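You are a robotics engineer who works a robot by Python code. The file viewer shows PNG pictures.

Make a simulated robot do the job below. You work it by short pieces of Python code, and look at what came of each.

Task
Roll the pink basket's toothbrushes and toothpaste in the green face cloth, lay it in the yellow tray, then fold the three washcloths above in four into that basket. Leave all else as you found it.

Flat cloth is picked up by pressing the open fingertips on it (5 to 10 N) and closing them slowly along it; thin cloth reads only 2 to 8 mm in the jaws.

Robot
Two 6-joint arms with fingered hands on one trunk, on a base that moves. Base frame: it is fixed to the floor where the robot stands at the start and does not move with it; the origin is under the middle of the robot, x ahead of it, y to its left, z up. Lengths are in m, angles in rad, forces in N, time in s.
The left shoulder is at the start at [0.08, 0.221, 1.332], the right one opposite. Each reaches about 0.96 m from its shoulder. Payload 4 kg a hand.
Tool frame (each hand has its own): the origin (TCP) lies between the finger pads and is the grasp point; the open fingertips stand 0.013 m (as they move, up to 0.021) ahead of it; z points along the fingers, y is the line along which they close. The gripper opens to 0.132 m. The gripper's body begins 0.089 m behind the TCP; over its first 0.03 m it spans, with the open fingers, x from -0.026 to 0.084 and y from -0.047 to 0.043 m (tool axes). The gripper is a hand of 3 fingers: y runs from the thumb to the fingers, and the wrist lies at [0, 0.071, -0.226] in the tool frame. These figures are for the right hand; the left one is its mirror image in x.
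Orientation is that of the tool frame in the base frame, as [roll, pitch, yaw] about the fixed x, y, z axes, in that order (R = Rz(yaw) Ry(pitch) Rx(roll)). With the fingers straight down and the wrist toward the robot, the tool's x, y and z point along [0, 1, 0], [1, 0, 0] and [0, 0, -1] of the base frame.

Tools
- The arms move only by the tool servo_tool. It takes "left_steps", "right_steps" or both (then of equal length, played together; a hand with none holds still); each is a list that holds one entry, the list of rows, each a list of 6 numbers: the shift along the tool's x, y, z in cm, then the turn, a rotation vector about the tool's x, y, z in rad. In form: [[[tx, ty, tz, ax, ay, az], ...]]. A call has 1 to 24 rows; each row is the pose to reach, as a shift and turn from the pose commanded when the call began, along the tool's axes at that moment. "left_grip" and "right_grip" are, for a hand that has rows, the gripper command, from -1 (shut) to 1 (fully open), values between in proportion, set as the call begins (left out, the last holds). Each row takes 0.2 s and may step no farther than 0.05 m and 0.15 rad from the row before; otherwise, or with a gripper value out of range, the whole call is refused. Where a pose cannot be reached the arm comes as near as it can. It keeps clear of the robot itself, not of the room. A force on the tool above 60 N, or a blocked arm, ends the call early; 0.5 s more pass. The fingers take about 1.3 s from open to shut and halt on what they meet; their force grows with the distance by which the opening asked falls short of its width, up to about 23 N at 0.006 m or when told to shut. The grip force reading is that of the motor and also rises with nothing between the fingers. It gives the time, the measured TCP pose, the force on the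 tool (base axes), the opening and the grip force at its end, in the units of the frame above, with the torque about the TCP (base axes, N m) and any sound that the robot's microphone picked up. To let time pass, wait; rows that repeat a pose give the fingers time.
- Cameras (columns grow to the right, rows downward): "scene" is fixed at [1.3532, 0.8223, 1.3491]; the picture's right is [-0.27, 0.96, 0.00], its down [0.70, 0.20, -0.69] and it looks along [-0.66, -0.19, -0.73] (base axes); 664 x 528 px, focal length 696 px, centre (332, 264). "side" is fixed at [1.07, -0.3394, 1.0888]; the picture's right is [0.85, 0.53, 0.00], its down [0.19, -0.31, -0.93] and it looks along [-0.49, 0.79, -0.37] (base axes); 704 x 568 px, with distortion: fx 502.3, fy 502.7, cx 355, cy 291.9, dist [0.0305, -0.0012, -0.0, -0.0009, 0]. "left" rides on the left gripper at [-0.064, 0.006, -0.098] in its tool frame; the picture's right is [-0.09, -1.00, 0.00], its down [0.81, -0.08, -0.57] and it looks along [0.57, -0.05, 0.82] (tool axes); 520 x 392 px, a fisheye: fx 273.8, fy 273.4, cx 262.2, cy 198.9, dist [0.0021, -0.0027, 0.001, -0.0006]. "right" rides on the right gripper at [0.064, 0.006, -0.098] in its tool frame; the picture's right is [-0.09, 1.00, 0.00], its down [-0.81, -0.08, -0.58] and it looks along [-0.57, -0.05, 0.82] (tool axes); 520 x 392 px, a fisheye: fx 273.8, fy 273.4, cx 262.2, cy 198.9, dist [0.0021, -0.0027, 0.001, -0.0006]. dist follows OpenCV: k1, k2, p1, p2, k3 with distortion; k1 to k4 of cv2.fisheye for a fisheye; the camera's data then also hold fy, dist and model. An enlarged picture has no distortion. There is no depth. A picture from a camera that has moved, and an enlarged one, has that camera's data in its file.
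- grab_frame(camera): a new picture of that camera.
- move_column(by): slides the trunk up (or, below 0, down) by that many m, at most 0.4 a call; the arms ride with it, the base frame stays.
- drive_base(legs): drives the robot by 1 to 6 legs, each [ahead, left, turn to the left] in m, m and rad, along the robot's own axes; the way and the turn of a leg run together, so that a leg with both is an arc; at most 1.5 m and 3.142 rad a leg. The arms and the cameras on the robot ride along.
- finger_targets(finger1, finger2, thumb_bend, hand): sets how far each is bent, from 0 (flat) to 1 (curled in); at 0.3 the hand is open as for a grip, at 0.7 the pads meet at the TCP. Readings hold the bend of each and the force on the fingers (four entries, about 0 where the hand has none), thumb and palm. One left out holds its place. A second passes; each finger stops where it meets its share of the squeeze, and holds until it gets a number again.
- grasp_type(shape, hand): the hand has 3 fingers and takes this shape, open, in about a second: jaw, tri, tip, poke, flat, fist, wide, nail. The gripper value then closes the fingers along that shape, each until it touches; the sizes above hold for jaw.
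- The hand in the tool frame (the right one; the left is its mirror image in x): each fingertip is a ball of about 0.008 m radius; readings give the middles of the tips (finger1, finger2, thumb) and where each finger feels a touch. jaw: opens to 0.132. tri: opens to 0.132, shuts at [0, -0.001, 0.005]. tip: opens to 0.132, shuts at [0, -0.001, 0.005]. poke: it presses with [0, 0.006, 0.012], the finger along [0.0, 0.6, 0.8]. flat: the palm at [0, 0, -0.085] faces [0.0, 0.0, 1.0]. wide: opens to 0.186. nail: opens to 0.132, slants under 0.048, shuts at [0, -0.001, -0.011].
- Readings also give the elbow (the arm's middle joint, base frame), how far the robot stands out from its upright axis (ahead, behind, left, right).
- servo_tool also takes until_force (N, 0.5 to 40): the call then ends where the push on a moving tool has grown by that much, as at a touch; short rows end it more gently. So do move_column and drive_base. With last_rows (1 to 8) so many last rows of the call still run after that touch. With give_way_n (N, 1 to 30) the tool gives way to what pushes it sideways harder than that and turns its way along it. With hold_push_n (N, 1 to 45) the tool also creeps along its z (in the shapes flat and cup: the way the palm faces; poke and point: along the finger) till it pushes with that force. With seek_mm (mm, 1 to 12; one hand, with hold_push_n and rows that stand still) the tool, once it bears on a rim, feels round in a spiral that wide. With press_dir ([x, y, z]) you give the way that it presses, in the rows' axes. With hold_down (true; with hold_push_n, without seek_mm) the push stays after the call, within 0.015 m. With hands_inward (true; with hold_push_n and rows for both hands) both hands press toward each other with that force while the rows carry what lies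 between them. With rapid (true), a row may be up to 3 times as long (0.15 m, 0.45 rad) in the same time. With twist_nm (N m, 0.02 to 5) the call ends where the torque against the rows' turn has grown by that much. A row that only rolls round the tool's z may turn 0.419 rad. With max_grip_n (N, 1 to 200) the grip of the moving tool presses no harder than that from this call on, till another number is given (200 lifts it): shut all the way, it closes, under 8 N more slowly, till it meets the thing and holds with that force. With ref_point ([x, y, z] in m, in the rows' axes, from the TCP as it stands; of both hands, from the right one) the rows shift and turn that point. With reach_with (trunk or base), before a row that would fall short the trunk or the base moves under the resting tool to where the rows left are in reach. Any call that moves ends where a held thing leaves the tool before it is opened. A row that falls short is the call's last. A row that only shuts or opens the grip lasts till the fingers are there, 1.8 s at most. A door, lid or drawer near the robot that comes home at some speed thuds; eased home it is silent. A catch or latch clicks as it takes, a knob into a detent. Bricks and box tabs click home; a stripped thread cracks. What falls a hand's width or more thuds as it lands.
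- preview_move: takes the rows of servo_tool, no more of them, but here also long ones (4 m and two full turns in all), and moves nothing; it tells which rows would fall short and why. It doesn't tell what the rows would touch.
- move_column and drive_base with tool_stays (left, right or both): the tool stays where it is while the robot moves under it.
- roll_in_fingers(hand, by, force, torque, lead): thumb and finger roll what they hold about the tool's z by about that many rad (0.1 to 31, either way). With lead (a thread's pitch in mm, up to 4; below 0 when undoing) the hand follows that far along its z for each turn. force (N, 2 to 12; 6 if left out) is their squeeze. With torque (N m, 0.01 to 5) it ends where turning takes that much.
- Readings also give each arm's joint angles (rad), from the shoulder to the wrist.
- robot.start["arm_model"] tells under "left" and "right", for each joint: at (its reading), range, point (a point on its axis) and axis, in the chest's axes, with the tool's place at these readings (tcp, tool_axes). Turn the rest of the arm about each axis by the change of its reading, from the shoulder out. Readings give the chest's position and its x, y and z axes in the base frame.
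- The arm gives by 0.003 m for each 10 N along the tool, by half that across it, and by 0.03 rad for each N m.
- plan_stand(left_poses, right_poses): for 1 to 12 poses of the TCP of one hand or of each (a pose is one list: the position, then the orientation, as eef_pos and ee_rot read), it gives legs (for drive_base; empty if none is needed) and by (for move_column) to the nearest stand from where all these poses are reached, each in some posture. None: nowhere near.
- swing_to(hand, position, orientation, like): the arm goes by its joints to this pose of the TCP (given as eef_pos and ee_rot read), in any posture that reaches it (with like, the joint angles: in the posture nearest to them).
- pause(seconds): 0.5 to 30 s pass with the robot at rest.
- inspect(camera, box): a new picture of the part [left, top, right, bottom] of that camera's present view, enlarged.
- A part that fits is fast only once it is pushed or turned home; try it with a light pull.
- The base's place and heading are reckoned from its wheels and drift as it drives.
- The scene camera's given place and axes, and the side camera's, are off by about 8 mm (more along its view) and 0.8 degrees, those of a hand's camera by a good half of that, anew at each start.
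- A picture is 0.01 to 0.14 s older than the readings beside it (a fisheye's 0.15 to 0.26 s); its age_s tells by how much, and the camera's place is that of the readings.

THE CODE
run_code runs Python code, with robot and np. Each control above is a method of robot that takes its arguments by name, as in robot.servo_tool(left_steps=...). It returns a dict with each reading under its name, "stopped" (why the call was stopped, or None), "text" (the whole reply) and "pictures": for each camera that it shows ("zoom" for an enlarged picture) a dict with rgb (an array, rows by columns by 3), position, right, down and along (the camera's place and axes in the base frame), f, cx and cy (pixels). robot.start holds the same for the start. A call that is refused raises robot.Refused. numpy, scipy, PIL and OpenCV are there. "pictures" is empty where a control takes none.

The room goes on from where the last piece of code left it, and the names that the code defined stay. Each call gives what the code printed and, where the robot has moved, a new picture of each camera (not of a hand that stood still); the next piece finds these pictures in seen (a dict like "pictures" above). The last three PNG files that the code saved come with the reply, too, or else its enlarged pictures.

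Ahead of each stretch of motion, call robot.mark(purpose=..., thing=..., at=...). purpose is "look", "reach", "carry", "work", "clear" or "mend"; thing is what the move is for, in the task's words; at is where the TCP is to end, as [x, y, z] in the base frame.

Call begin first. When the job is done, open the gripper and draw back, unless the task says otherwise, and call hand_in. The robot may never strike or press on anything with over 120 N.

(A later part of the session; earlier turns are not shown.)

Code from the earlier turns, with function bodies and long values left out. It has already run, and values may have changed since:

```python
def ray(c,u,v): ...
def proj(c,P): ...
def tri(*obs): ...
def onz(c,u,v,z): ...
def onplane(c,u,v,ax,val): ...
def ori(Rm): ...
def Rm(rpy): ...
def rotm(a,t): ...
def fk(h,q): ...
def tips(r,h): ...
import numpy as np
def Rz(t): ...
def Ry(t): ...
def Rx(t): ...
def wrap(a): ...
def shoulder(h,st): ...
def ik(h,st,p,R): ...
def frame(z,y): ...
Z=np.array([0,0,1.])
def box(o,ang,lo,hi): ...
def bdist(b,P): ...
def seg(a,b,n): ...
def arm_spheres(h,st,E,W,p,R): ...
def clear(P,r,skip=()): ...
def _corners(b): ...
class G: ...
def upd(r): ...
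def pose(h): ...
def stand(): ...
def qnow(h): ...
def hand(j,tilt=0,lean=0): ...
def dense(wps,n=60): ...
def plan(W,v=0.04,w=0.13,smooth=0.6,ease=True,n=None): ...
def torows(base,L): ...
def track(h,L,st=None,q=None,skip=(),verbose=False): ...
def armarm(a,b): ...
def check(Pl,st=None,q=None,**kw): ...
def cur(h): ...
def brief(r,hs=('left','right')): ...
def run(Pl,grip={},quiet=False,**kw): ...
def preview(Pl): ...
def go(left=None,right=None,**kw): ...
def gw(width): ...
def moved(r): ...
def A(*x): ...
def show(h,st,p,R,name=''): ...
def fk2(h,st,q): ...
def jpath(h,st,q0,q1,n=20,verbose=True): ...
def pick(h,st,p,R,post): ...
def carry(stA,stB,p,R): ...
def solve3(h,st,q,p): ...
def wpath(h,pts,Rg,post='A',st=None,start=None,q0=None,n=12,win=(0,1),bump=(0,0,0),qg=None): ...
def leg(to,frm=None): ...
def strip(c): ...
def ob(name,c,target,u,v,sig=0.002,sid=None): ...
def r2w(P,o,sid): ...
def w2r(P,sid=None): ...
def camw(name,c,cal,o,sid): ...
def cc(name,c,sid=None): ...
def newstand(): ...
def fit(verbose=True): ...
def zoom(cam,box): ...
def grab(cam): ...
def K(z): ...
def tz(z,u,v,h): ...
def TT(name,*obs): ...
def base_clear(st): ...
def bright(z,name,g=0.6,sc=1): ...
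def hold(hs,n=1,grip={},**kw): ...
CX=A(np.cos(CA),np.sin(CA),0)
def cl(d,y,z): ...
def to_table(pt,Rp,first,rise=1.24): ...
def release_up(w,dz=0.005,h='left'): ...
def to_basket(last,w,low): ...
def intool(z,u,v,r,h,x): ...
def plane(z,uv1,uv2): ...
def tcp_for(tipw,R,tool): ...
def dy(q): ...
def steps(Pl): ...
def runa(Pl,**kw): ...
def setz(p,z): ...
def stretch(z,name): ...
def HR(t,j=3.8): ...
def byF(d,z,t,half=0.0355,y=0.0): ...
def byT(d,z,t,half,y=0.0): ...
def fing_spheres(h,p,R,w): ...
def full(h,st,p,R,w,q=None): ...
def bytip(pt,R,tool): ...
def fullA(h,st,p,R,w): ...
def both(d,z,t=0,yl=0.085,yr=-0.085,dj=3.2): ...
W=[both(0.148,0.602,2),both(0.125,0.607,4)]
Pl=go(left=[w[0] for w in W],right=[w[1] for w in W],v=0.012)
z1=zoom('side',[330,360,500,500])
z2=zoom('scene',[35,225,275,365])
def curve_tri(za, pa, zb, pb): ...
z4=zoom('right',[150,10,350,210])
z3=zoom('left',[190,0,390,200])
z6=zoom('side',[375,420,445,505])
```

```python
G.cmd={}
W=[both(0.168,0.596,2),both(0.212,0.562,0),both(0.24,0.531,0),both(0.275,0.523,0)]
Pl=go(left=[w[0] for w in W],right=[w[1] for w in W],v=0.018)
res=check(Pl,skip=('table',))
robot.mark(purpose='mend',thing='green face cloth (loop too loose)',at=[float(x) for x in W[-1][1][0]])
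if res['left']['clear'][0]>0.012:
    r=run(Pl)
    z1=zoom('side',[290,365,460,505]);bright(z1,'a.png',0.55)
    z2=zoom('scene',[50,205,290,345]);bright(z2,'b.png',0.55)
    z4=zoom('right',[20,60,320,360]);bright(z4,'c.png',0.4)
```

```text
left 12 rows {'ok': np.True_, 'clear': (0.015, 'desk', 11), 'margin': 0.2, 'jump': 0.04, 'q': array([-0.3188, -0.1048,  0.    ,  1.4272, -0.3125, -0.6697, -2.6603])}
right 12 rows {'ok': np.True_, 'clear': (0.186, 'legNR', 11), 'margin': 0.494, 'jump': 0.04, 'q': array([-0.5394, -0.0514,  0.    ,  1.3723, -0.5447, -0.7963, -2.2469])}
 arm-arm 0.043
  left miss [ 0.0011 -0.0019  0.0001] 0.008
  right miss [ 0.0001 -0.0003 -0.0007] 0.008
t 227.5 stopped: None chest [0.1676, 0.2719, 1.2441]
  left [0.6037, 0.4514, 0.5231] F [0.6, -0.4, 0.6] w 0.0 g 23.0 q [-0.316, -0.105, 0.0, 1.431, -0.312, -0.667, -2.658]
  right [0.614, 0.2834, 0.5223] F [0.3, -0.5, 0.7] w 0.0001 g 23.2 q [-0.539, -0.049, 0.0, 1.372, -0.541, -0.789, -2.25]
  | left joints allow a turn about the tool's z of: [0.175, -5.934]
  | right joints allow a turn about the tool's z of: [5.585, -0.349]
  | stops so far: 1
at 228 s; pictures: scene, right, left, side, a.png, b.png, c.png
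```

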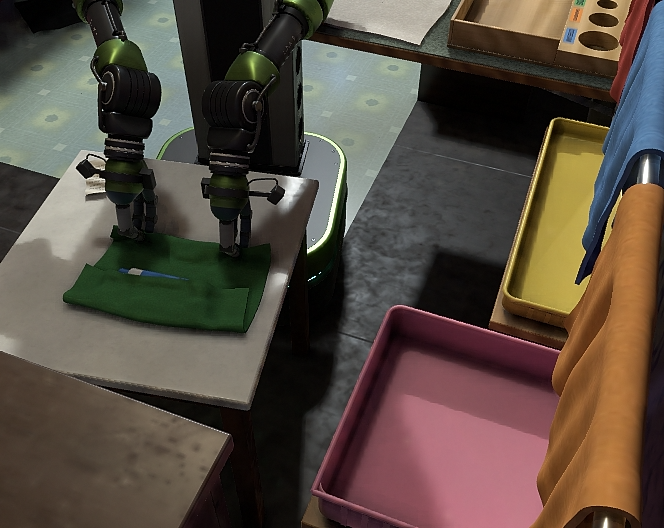

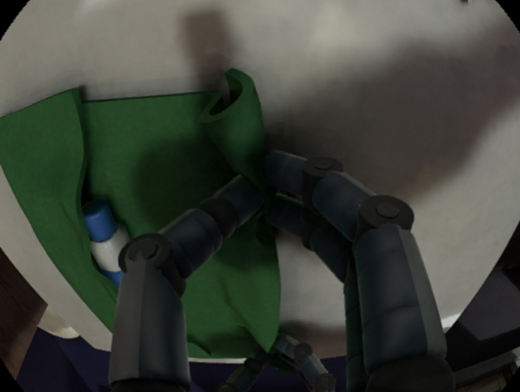

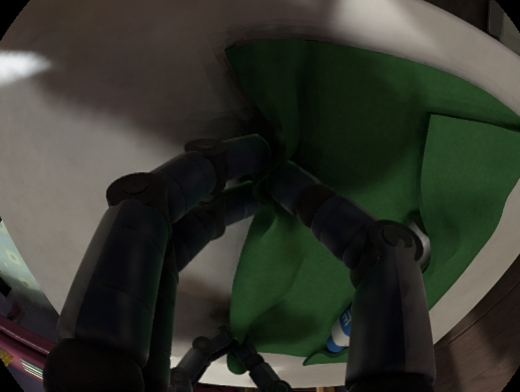

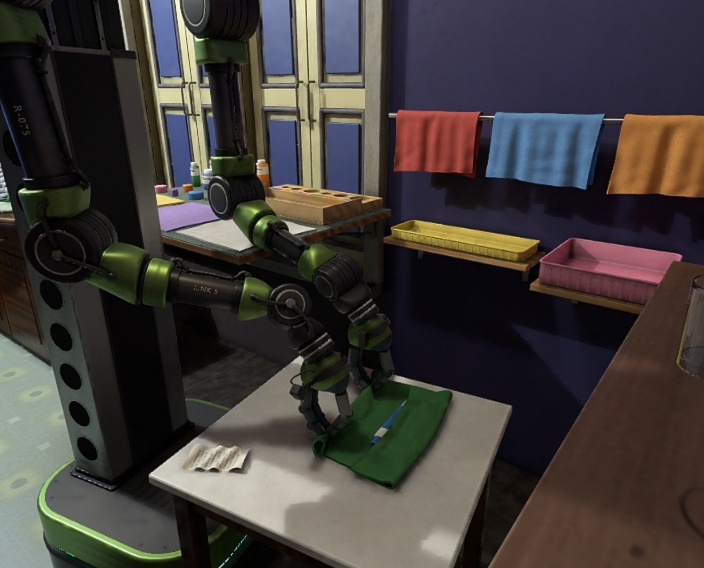

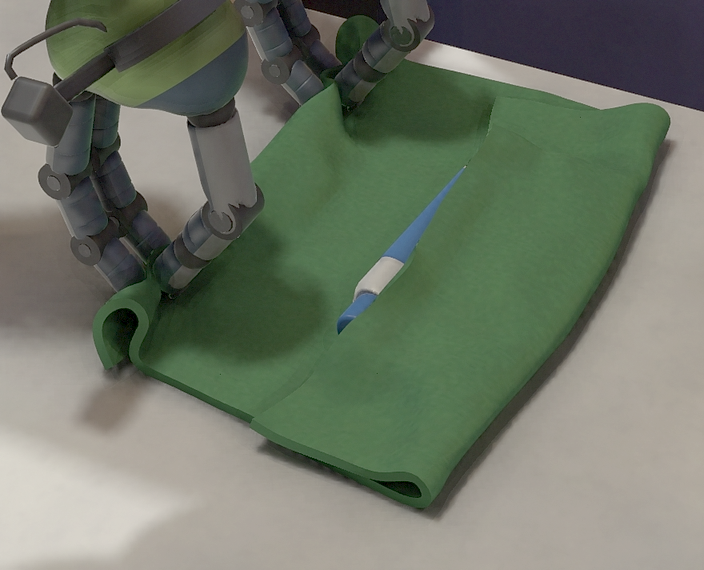

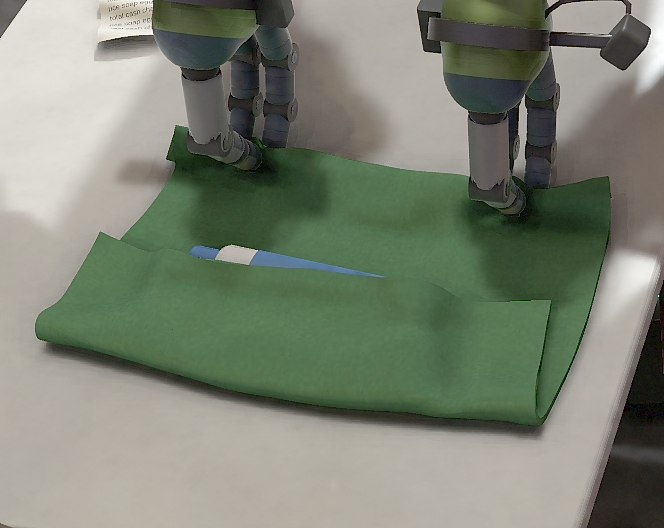

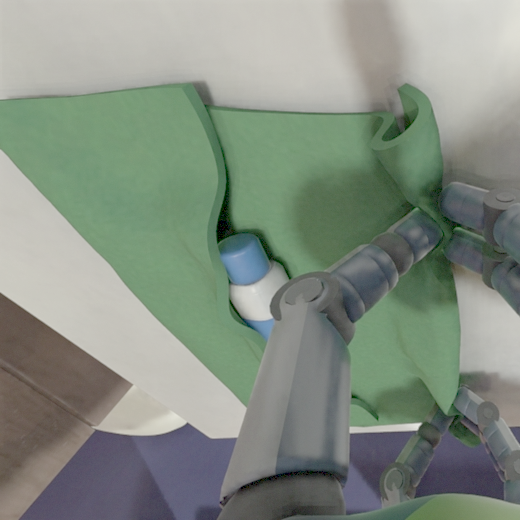

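```python
print('cap tip',dy(tz(z4,238,242,0.522)),dy(tz(z1,339,328,0.519)),dy(tz(z2,191,252,0.52)))
print('shoulder',dy(TT('sh',(z1,362,290),(z2,222,248))),'white/blue',dy(TT('wb',(z1,386,256),(z2,256,250))))
print('tube top edge far',dy(tz(z1,463,167,0.528)),dy(tz(z2,384,276,0.528)))
_=curve_tri(z2,[(100,233),(150,251),(200,258),(250,266),(320,270),(390,277),(440,288),(470,299),(549,300)],z1,[(252,421),(290,392),(338,335),(380,292),(404,265),(440,207),(466,166),(488,135),(495,96)])
for u,v in[(38,335),(110,358),(200,385),(300,405),(400,415),(470,420),(538,422)]: print('apex',dy(tz(z2,u,v,0.509)))
print([dy(t) for t in tips(G.r,'right')],[dy(t) for t in tips(G.r,'left')])
z3=zoom('left',[300,170,500,392]);bright(z3,'a.png',0.33)
z5=zoom('right',[50,170,190,330]);bright(z5,'b.png',0.33)
z6=zoom('side',[345,440,405,495]);bright(z6,'c.png',0.35)
```

```text
cap tip [ 0.1849 -0.0879  0.522 ] [ 0.183  -0.0839  0.519 ] [ 0.1813 -0.0852  0.52  ]
sh [0.7053 0.3099 0.5266] 0.0005
wb [0.7044 0.332  0.5304] 0.0008
shoulder [ 0.182  -0.0648  0.5266] white/blue [ 0.1814 -0.0428  0.5304]
tube top edge far [0.1796 0.0384 0.528 ] [0.1814 0.0352 0.528 ]
[ 0.1778 -0.139   0.5274] 0.0
[ 0.1881 -0.1172  0.5071] 0.0007
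[ 0.1879 -0.0854  0.5077] 0.0
[ 0.1733 -0.0436  0.5264] 0.0
[0.1732 0.0005 0.5336] 0.0
[0.1745 0.0427 0.5365] 0.0
[0.18   0.0694 0.5276] 0.0
[0.1886 0.0825 0.5116] 0.0
[0.1999 0.1265 0.5091] 0.0
apex [ 0.1114 -0.1499  0.509 ]
apex [ 0.1046 -0.1024  0.509 ]
apex [ 0.0975 -0.0448  0.509 ]
apex [0.0963 0.0149 0.509 ]
apex [0.1016 0.0712 0.509 ]
apex [0.1067 0.1099 0.509 ]
apex [0.1134 0.1467 0.509 ]
[array([ 0.2808, -0.0979,  0.517 ]), array([ 0.2806, -0.0724,  0.5176]), array([ 0.2654, -0.085 ,  0.5185])] [array([0.2801, 0.0938, 0.5181]), array([0.2787, 0.0705, 0.5184]), array([0.2632, 0.0837, 0.5194])]
at 228 s; pictures: a.png, b.png, c.png
```

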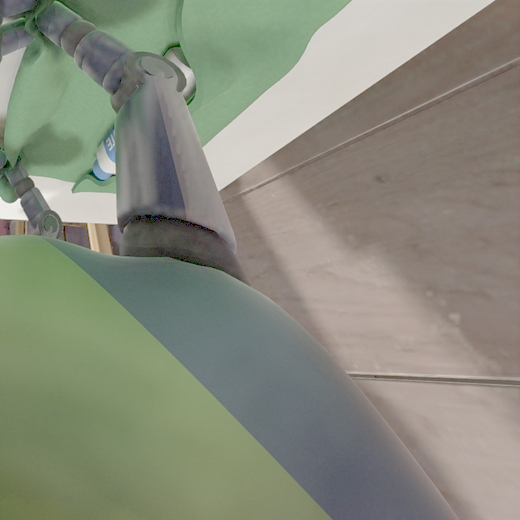

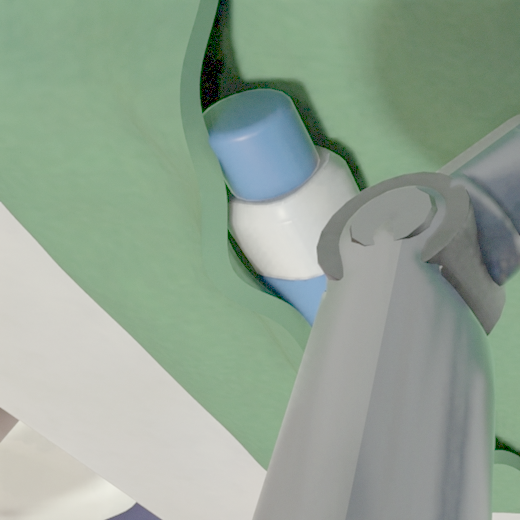

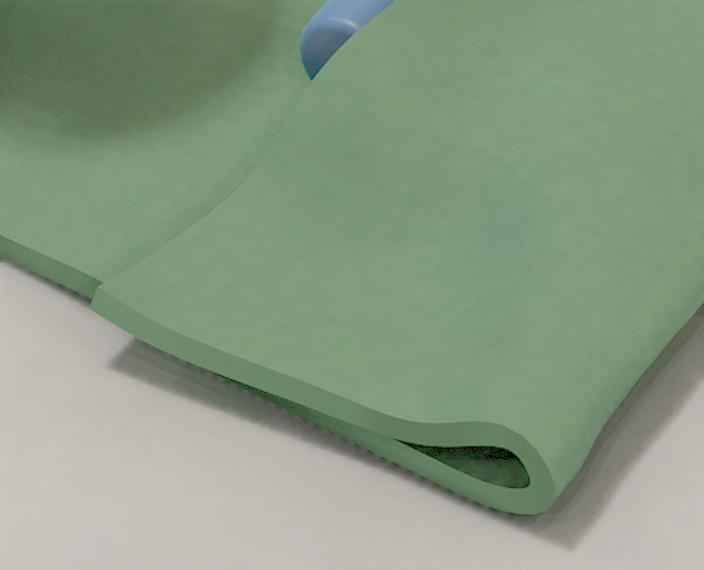

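```python
G.cmd={}
pr,Rr_=cur('right')
Rr=hand(3.8,16,10);FT=[0,0.053,0.005]
Ra=bytip(cl(0.218,-0.008,0.540),Rr,FT);Rb=bytip(cl(0.207,0.0,0.5205),Rr,FT);Rc=bytip(cl(0.165,0.0,0.5205),Rr,FT)
Pl=go(right=[(pr+Z*0.022,Rr_),(cl(0.245,-0.072,0.568),hand(3.8,6,4)),Ra,Rb],v=0.028,w=0.12,smooth=0.5)
res=check(Pl,skip=('table',))
st=stand();fl=fullA('left',st,*pose('left'),0.0)
cl_=[round(float(armarm(fl[:2],fullA('right',st,*b,0.09)[:2])),3) for b in Pl['right']];print(cl_)
pv=preview(Pl)
if res['right']['ok'] and min(cl_)>0.01 and 'short' not in pv['text']:
    robot.mark(purpose='mend',thing='toothpaste (push it back into the fold)',at=[float(x) for x in Rc[0]])
    r=run(Pl,grip={'right':gw(0.09)})
    print([dy(t) for t in tips(G.r,'right')])
    z1=zoom('side',[290,365,460,505]);bright(z1,'a.png',0.55)
    z2=zoom('scene',[50,205,290,345]);bright(z2,'b.png',0.55)
    z4=zoom('right',[150,40,470,360]);bright(z4,'c.png',0.4)
```

```text
right 9 rows {'ok': np.True_, 'clear': (0.192, 'legNR', 0), 'margin': 0.721, 'jump': 0.12, 'q': array([-0.5514,  0.1839,  0.    ,  1.0499, -0.9722, -0.5151, -1.7287])}
 arm-arm 0.012
[0.047, 0.049, 0.048, 0.041, 0.031, 0.022, 0.015, 0.012, 0.012]
preview: every row is in reach
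right fingertips at the last pose, as now bent (base frame): [[0.722, 0.363, 0.531], [0.72, 0.386, 0.535], [0.735, 0.374, 0.538]]
  right miss [-0.0005  0.0002 -0.002 ] 0.01
t 230.1 stopped: None chest [0.1681, 0.2722, 1.2441]
  right [0.7253, 0.3731, 0.5376] F [0.3, 0.4, 0.2] w 0.0904 g 0.1 q [-0.557, 0.194, 0.0, 1.035, -0.979, -0.517, -1.726]
  | right joints allow a turn about the tool's z of: [5.411, -0.349]
  | stops so far: 1
[array([ 0.2072, -0.0119,  0.5169]), array([0.207 , 0.0119, 0.5205]), array([ 0.1046, -0.0049,  0.5484])]
at 230 s; pictures: scene, right, side, a.png, b.png, c.png
```

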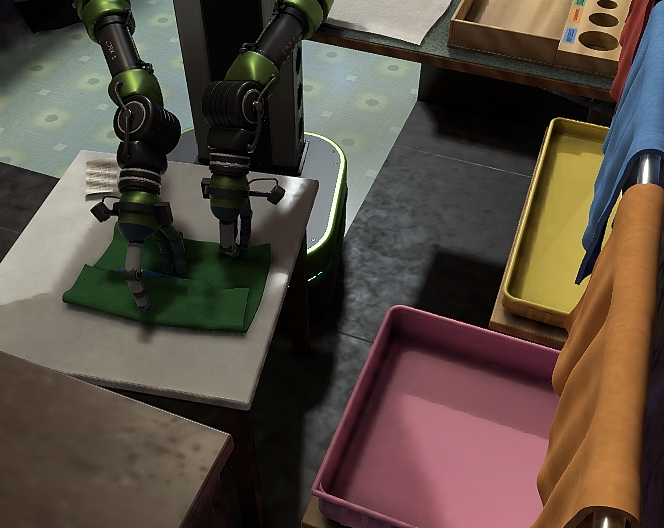

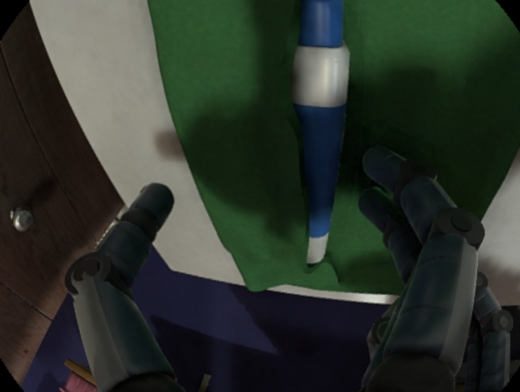

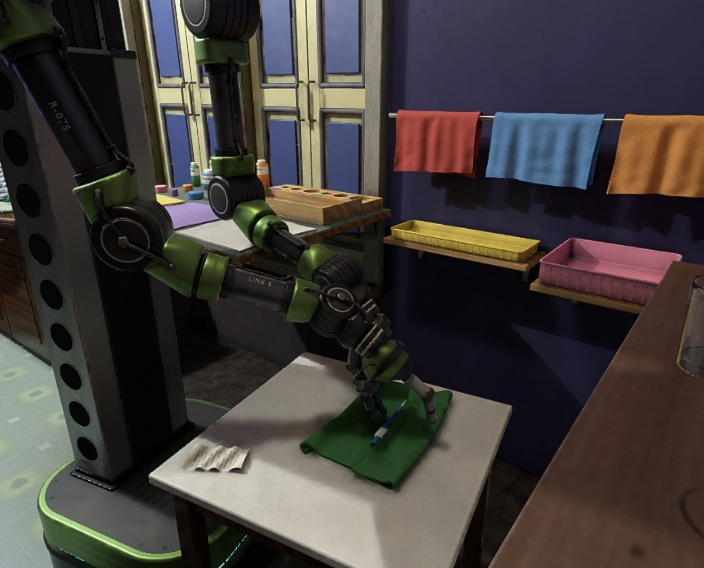

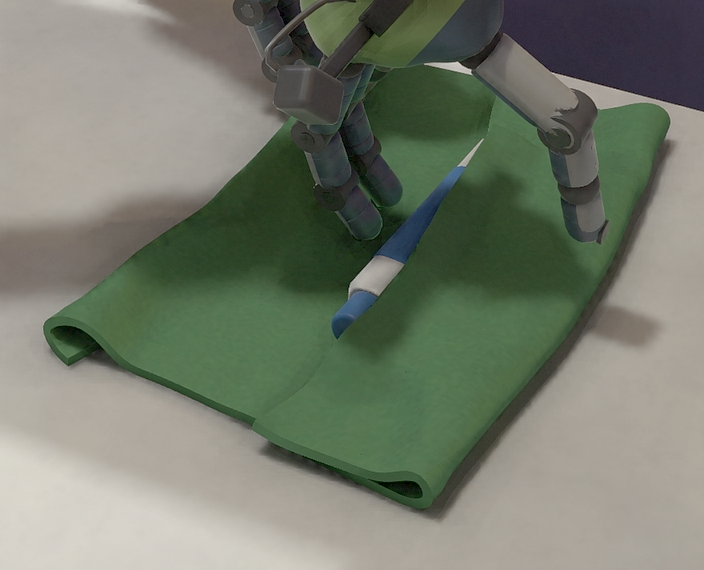

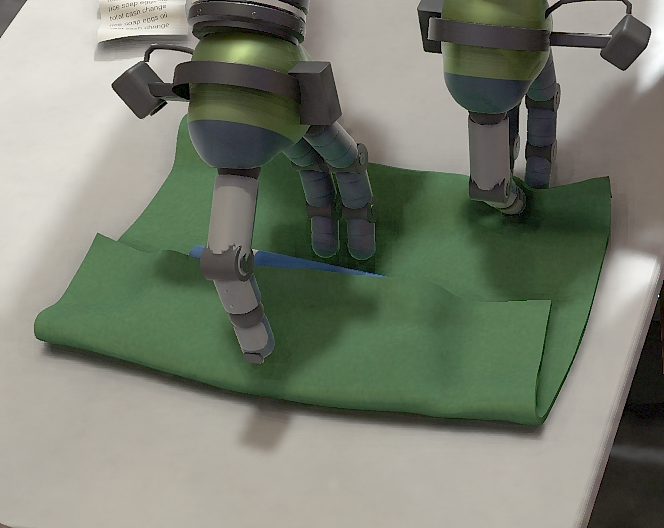

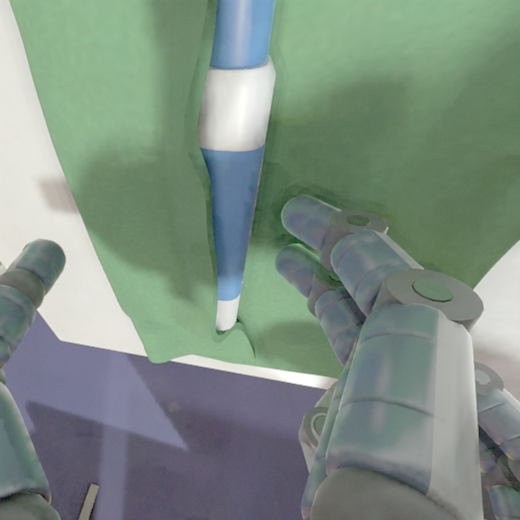

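```python
G.cmd={}
Rc=bytip(cl(0.172,0.0,0.520),Rr,FT)
robot.mark(purpose='mend',thing='toothpaste (push it back into the fold)',at=[float(x) for x in Rc[0]])
Pl=go(right=[Rc],v=0.007,smooth=0)
r=run(Pl)
print([dy(t) for t in tips(G.r,'right')])
z1=zoom('side',[290,365,460,505]);bright(z1,'a.png',0.55)
z2=zoom('scene',[50,205,290,345]);bright(z2,'b.png',0.55)
z4=zoom('right',[150,0,470,320]);bright(z4,'c.png',0.4)
```

```text
right miss [-0.0001  0.0009  0.0016] 0.003
t 232.1 stopped: None chest [0.1672, 0.2718, 1.245]
  right [0.7606, 0.3761, 0.5407] F [-1.6, -0.2, -0.1] w 0.0907 g 0.1 q [-0.506, 0.284, 0.0, 0.911, -1.005, -0.454, -1.71]
  | right joints allow a turn about the tool's z of: [1.571, -0.175]
  | stops so far: 1
[array([ 0.1717, -0.0111,  0.5198]), array([0.1715, 0.0126, 0.5224]), array([ 0.0693, -0.0043,  0.5516])]
at 232 s; pictures: scene, right, side, a.png, b.png, c.png
```

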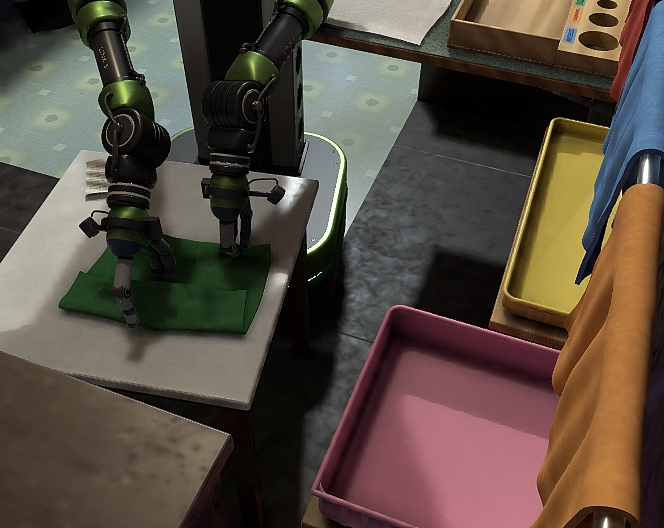

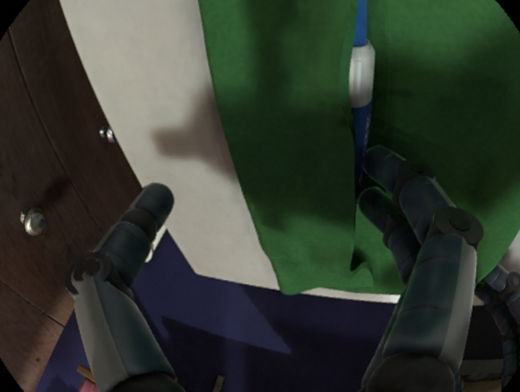

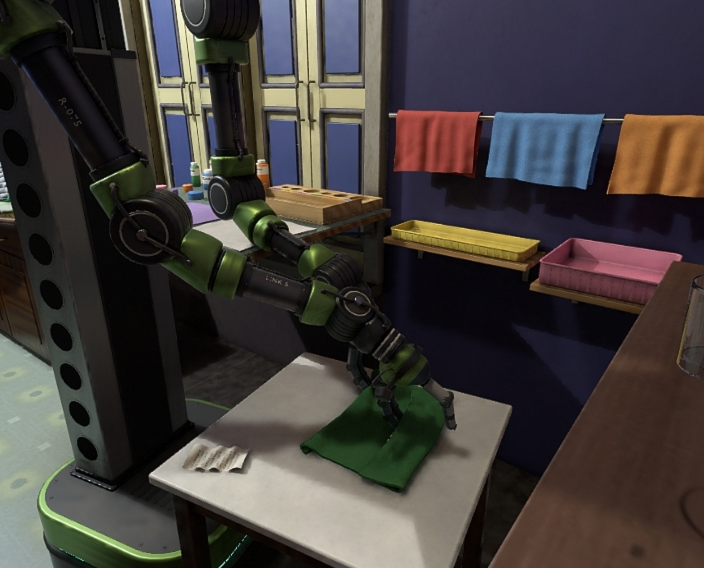

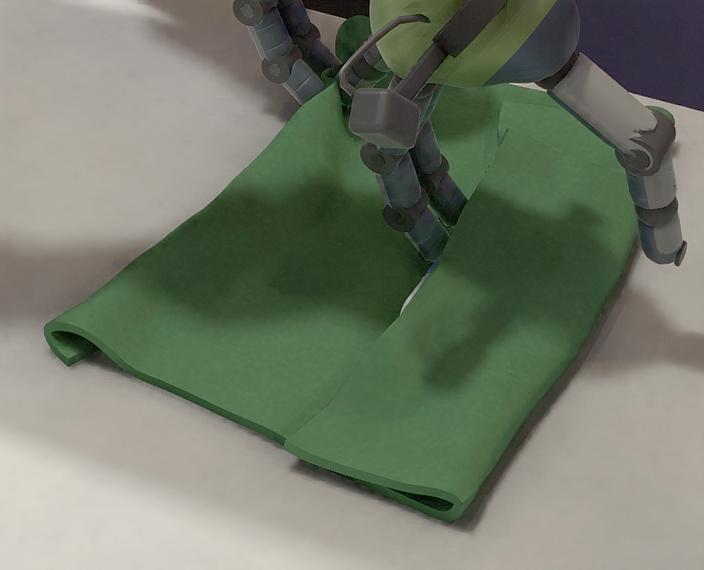

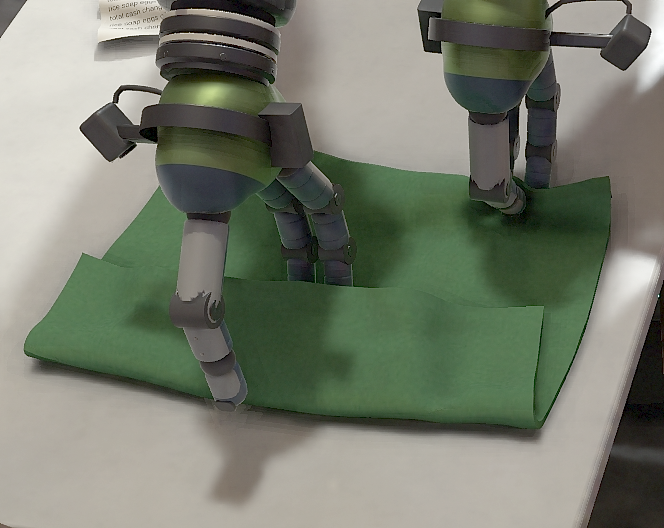

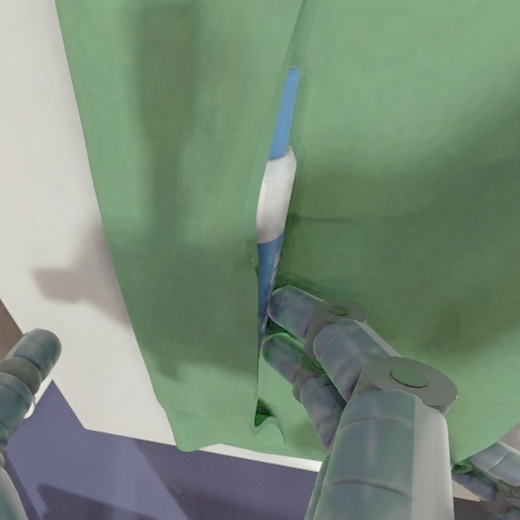

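```python
for u,v in[(27,355),(110,378),(200,398),(300,413),(400,420),(470,424),(536,427)]: print('apex',dy(tz(z2,u,v,0.509)))
for u,v in[(62,30),(100,200),(130,310),(160,400)]: print('apex rc',dy(tz(z4,u,v,0.514)))
_=curve_tri(z2,[(83,253),(140,270),(240,278),(330,286),(420,289),(470,303),(543,306)],z1,[(285,440),(340,385),(400,316),(440,260),(455,222),(495,150),(503,103)])
print('cap',dy(tz(z4,293,70,0.52)))
```

```text
apex [ 0.0965 -0.149   0.509 ]
apex [ 0.0912 -0.0959  0.509 ]
apex [ 0.0889 -0.041   0.509 ]
apex [0.091 0.017 0.509]
apex [0.0983 0.0724 0.509 ]
apex [0.104  0.1107 0.509 ]
apex [0.1099 0.1466 0.509 ]
apex rc [ 0.0996 -0.1001  0.514 ]
apex rc [ 0.0978 -0.0554  0.514 ]
apex rc [ 0.0988 -0.001   0.514 ]
apex rc [0.1045 0.0804 0.514 ]
[ 0.1725 -0.1506  0.5141] 0.0008
[ 0.1855 -0.1267  0.4906] 0.0006
[ 0.1561 -0.0405  0.5354] 0.0
[0.1657 0.009  0.5302] 0.0
[0.1721 0.061  0.5332] 0.0001
[0.1814 0.0855 0.5168] 0.0
[0.1944 0.1246 0.5096] 0.0001
cap [ 0.1613 -0.0846  0.52  ]
at 232 s; pictures: none, as the robot has not moved
```

```python
Rc=bytip(cl(0.147,0.006,0.520),Rr,FT)
robot.mark(purpose='mend',thing='toothpaste (push it back into the fold)',at=[float(x) for x in Rc[0]])
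Pl=go(right=[Rc],v=0.007,smooth=0)
r=run(Pl)
print([dy(t) for t in tips(G.r,'right')])
z1=zoom('side',[295,365,465,505]);bright(z1,'a.png',0.55)
z2=zoom('scene',[45,210,285,350]);bright(z2,'b.png',0.55)
z4=zoom('right',[150,0,470,320]);bright(z4,'c.png',0.4)
```

```text
right miss [-0.0006  0.0002  0.001 ] 0.003
t 233.8 stopped: None chest [0.1674, 0.2719, 1.245]
  right [0.7846, 0.3831, 0.5401] F [-0.4, -0.5, 0.9] w 0.0897 g 0.0 q [-0.49, 0.382, 0.0, 0.763, -1.091, -0.414, -1.623]
  | right joints allow a turn about the tool's z of: [0.873, -0.175]
  | stops so far: 1
[array([ 0.1473, -0.0057,  0.5192]), array([0.1471, 0.018 , 0.5218]), array([0.0448, 0.0011, 0.551 ])]
at 234 s; pictures: scene, right, side, a.png, b.png, c.png
```

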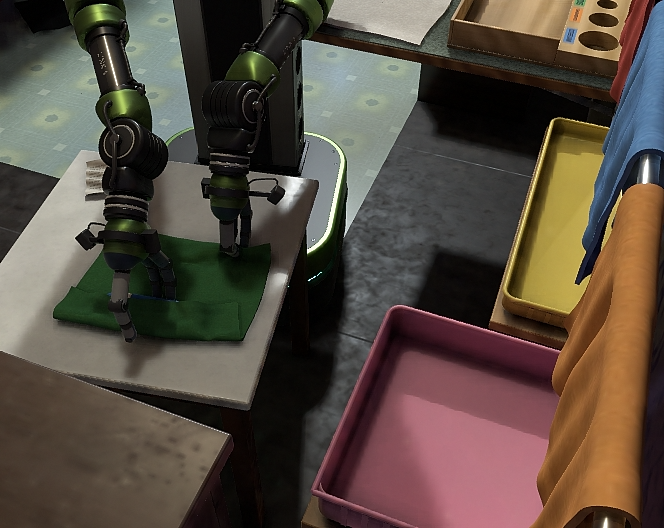

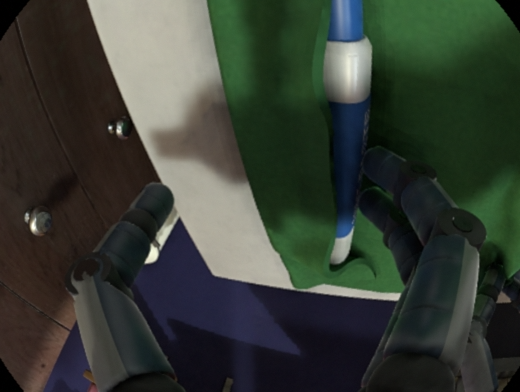

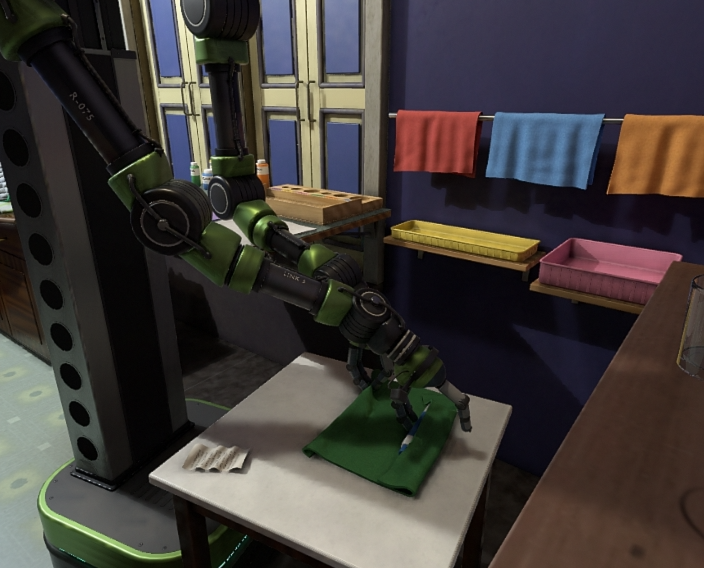

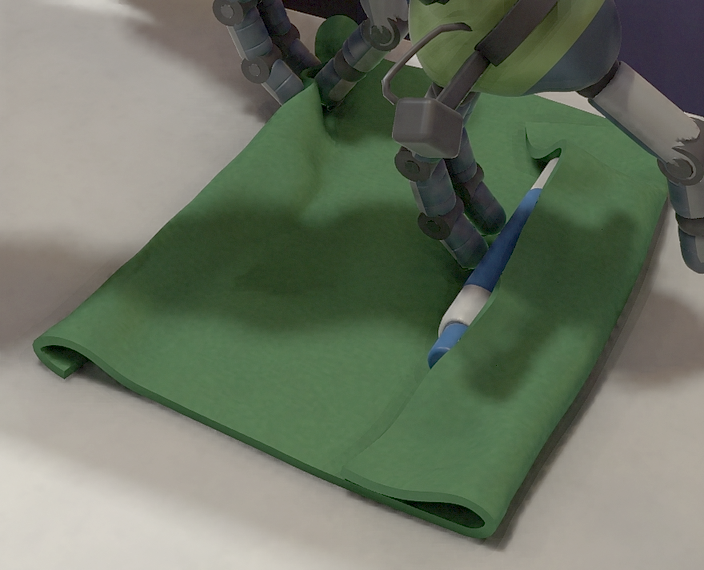

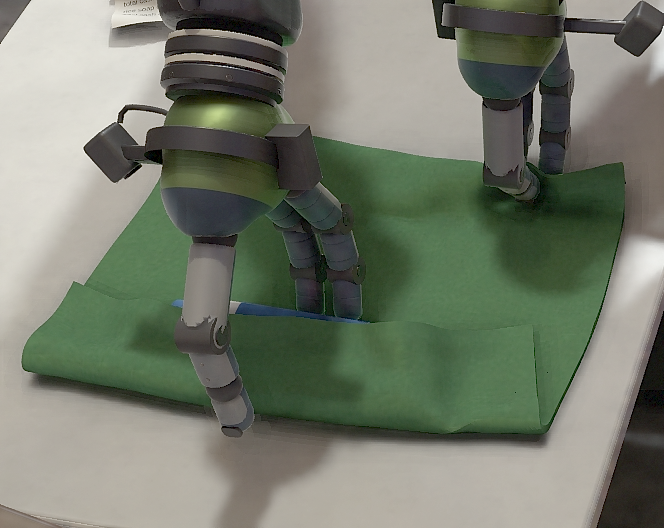

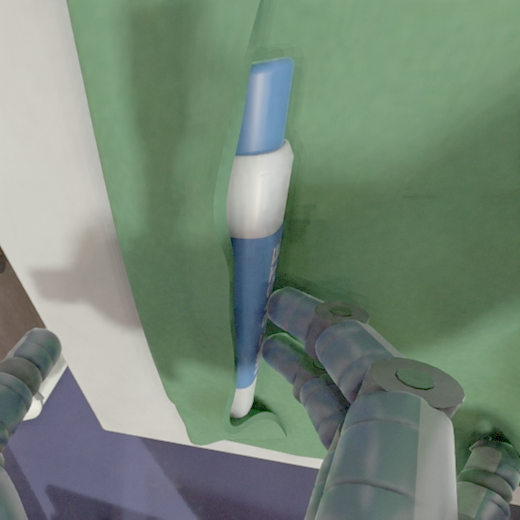

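```python
for u,v in[(25,368),(110,392),(200,408),(300,422),(400,430),(470,433),(546,433)]: print('apex',dy(tz(z2,u,v,0.509)))
for u,v in[(72,30),(105,200),(133,310),(170,400)]: print('apex rc',dy(tz(z4,u,v,0.514)))
for u,v in[(36,340),(80,297),(130,258),(160,228),(200,190),(240,150)]: print('tail',dy(tz(z1,u,v,0.51)),dy(tz(z1,u,v,0.52)))
print('curl end',dy(tz(z1,64,376,0.501)))
for u,v in[(318,140),(360,147),(420,155),(480,162)]: print('tail sc',dy(tz(z2,u,v,0.506)))
z3=zoom('left',[170,230,330,392]);bright(z3,'a.png',0.33)
z5=zoom('side',[295,400,375,465]);bright(z5,'b.png',0.4)
z6=zoom('scene',[85,200,205,290]);bright(z6,'c.png',0.45)
```

```text
apex [ 0.0767 -0.1484  0.509 ]
apex [ 0.0713 -0.0945  0.509 ]
apex [ 0.0717 -0.0415  0.509 ]
apex [0.0746 0.0157 0.509 ]
apex [0.0813 0.0707 0.509 ]
apex [0.0876 0.1085 0.509 ]
apex [0.0965 0.1487 0.509 ]
apex rc [ 0.0773 -0.0907  0.514 ]
apex rc [ 0.0746 -0.0463  0.514 ]
apex rc [0.0751 0.008  0.514 ]
apex rc [0.0867 0.0878 0.514 ]
tail [ 0.2904 -0.139   0.51  ] [ 0.283  -0.1493  0.52  ]
tail [ 0.2897 -0.1056  0.51  ] [ 0.2824 -0.1164  0.52  ]
tail [ 0.2851 -0.0712  0.51  ] [ 0.2778 -0.0826  0.52  ]
tail [ 0.2848 -0.0453  0.51  ] [ 0.2775 -0.0572  0.52  ]
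tail [ 0.2835 -0.0103  0.51  ] [ 0.2763 -0.0227  0.52  ]
tail [0.283  0.0283 0.51  ] [0.2758 0.0152 0.52  ]
curl end [ 0.2735 -0.1435  0.501 ]
tail sc [ 0.2855 -0.0595  0.506 ]
tail sc [ 0.2853 -0.0316  0.506 ]
tail sc [0.2867 0.0072 0.506 ]
tail sc [0.289  0.0455 0.506 ]
at 234 s; pictures: a.png, b.png, c.png
```

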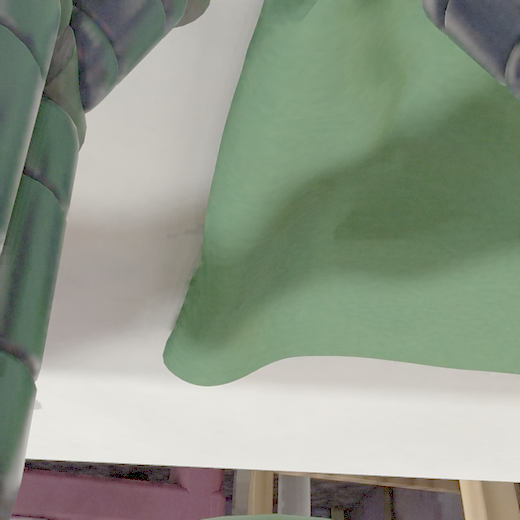

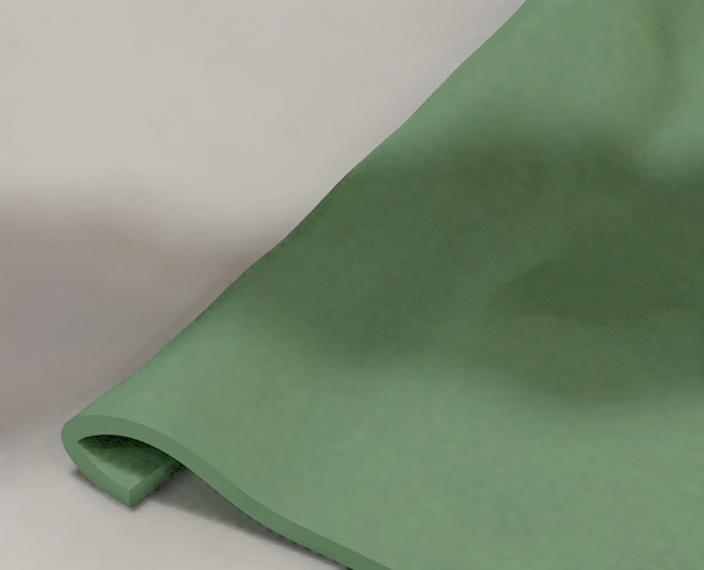

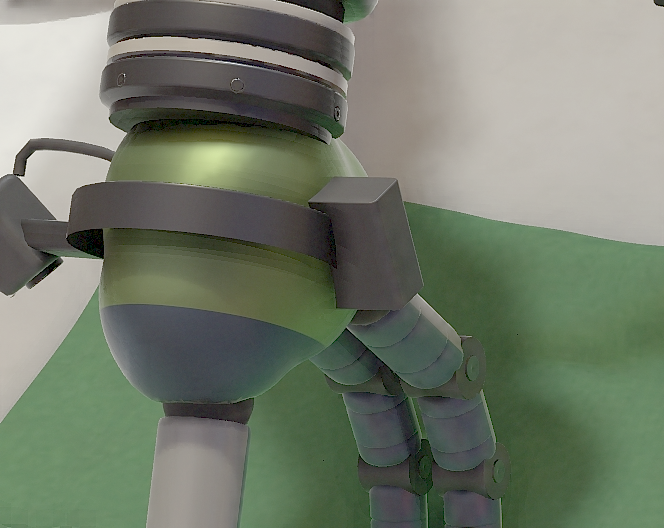

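```python
G.cmd={}
pr,Rr_=cur('right')
Rw=[(pr-CX*0.016+Z*0.010,Rr_),(cl(0.165,-0.04,0.562),hand(3.8,10,7)),(cl(0.245,-0.083,0.552),HR(2)),(cl(0.256,-0.085,0.527),HR(0))]
Pl=go(right=Rw,v=0.032,w=0.12)
res=check(Pl,skip=('table',))
cl_=[round(float(armarm(fl[:2],fullA('right',st,*b,0.06)[:2])),3) for b in Pl['right']];print(cl_)
if res['right']['ok'] and min(cl_)>0.01:
    robot.mark(purpose='reach',thing='green face cloth (tail edge)',at=[float(x) for x in Rw[-1][0]])
    r=run(Pl,grip={'right':gw(0.034)})
    print([dy(t) for t in tips(G.r,'right')])
    z1=zoom('side',[285,365,455,505]);bright(z1,'a.png',0.55)
    z2=zoom('scene',[45,210,285,350]);bright(z2,'b.png',0.55)
    z4=zoom('right',[180,40,420,280]);bright(z4,'c.png',0.4)
```

```text
right 8 rows {'ok': np.True_, 'clear': (0.201, 'legNR', 7), 'margin': 0.703, 'jump': 0.21, 'q': array([-0.5077, -0.0112,  0.    ,  1.3443, -0.5202, -0.7911, -2.2927])}
 arm-arm 0.036
[0.037, 0.035, 0.04, 0.043, 0.043, 0.045, 0.045, 0.046]
  right miss [-0.0012 -0.0006 -0.0002] 0.004
t 236.2 stopped: None chest [0.1668, 0.2715, 1.245]
  right [0.6316, 0.2843, 0.5268] F [-0.4, -0.5, -0.2] w 0.0339 g 0.0 q [-0.511, -0.007, 0.0, 1.344, -0.52, -0.796, -2.286]
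  | right joints allow a turn about the tool's z of: [5.585, -0.349]
  | stops so far: 1
[array([ 0.2846, -0.098 ,  0.5221]), array([ 0.2815, -0.0738,  0.5219]), array([ 0.2331, -0.0859,  0.5229])]
at 236 s; pictures: scene, right, side, a.png, b.png, c.png
```

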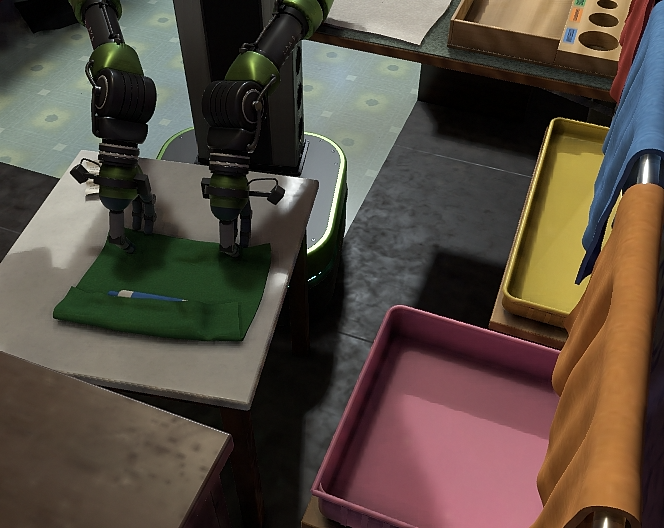

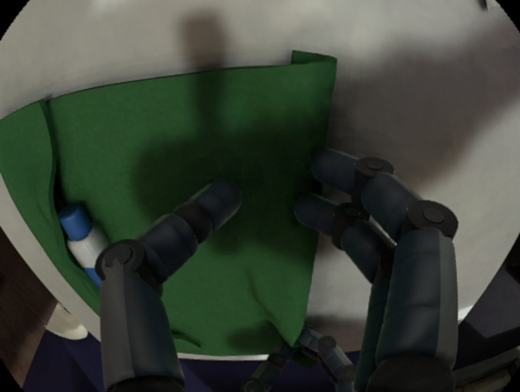

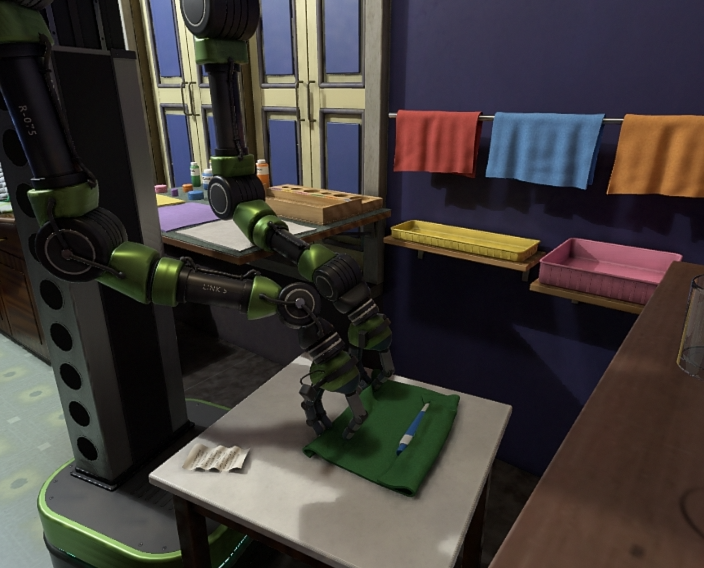

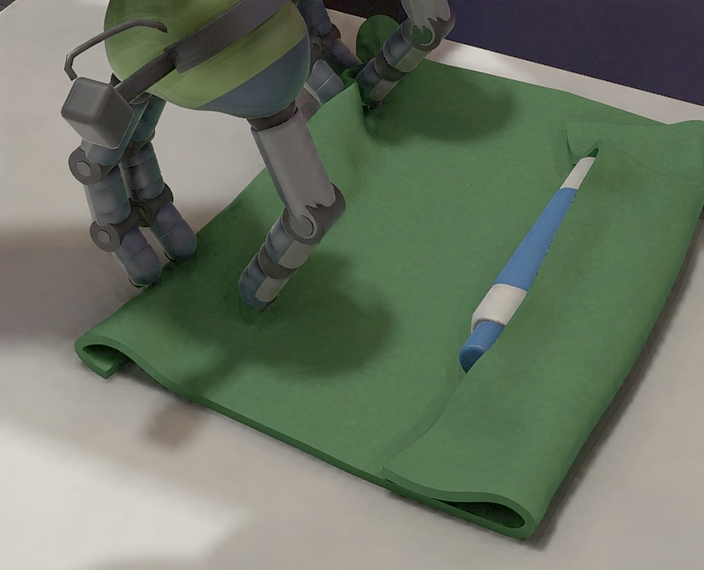

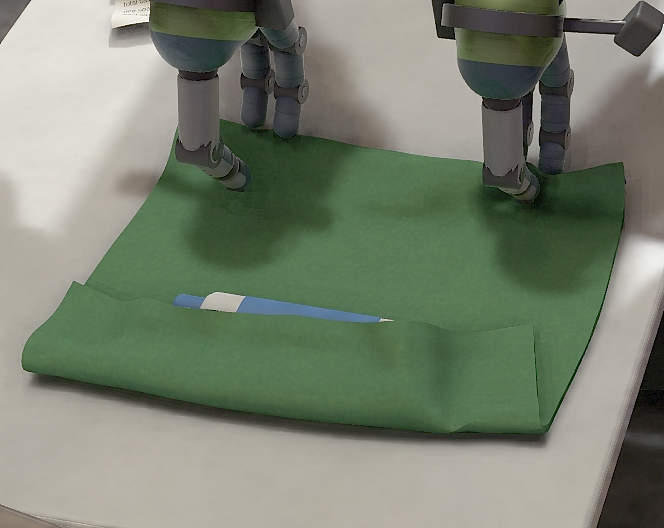

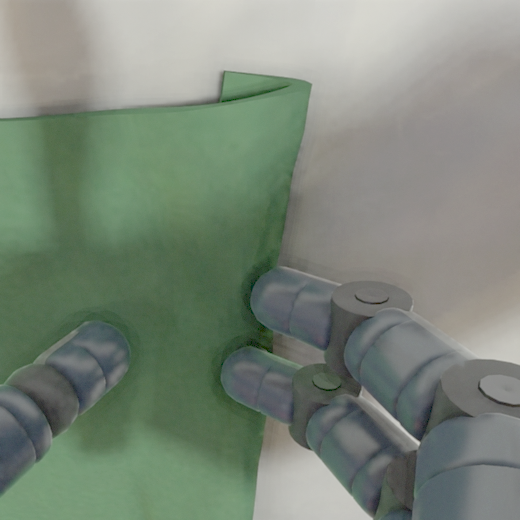

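```python
pr,Rr_=cur('right')
robot.mark(purpose='reach',thing='green face cloth (pinch the tail edge)',at=[float(x) for x in pr+CX*0.004-Z*0.009])
r=run({'right':[(pr+CX*0.003-Z*0.002,Rr_),(pr+CX*0.004-Z*0.006,Rr_)]},quiet=True)
r=hold('right',4,hold_push_n=7,quiet=True);brief(r,['right'])
r=hold('right',8,grip={'right':-1},hold_push_n=7,max_grip_n=7.5)
print([dy(t) for t in tips(G.r,'right')],[dy(t) for t in tips(G.r,'left')])
z1=zoom('side',[290,365,460,505]);bright(z1,'a.png',0.55)
z2=zoom('scene',[45,210,285,350]);bright(z2,'b.png',0.55)
```

```text
t 238.3 stopped: None chest [0.1664, 0.2712, 1.2453]
  right [0.6376, 0.2854, 0.5183] F [-0.2, -1.4, 4.8] w 0.034 g 0.1 q [-0.503, 0.014, 0.0, 1.292, -0.527, -0.77, -2.278]
  | right joints allow a turn about the tool's z of: [5.585, -0.349]
  | stops so far: 1
  right miss [0.0002 0.0004 0.0003] 0.003
t 240.7 stopped: None chest [0.1663, 0.2713, 1.2452]
  right [0.6378, 0.2858, 0.5186] F [-0.8, 1.0, 5.5] w 0.0 g 7.3 q [-0.504, 0.016, 0.0, 1.292, -0.529, -0.77, -2.278]
  | right joints allow a turn about the tool's z of: [5.585, -0.349]
  | stops so far: 1
[array([ 0.2616, -0.0963,  0.5136]), array([ 0.2601, -0.0727,  0.5133]), array([ 0.2446, -0.0847,  0.515 ])] [array([0.2802, 0.0942, 0.5184]), array([0.2788, 0.0709, 0.5187]), array([0.2633, 0.0841, 0.5197])]
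at 241 s; pictures: scene, right, side, a.png, b.png
```

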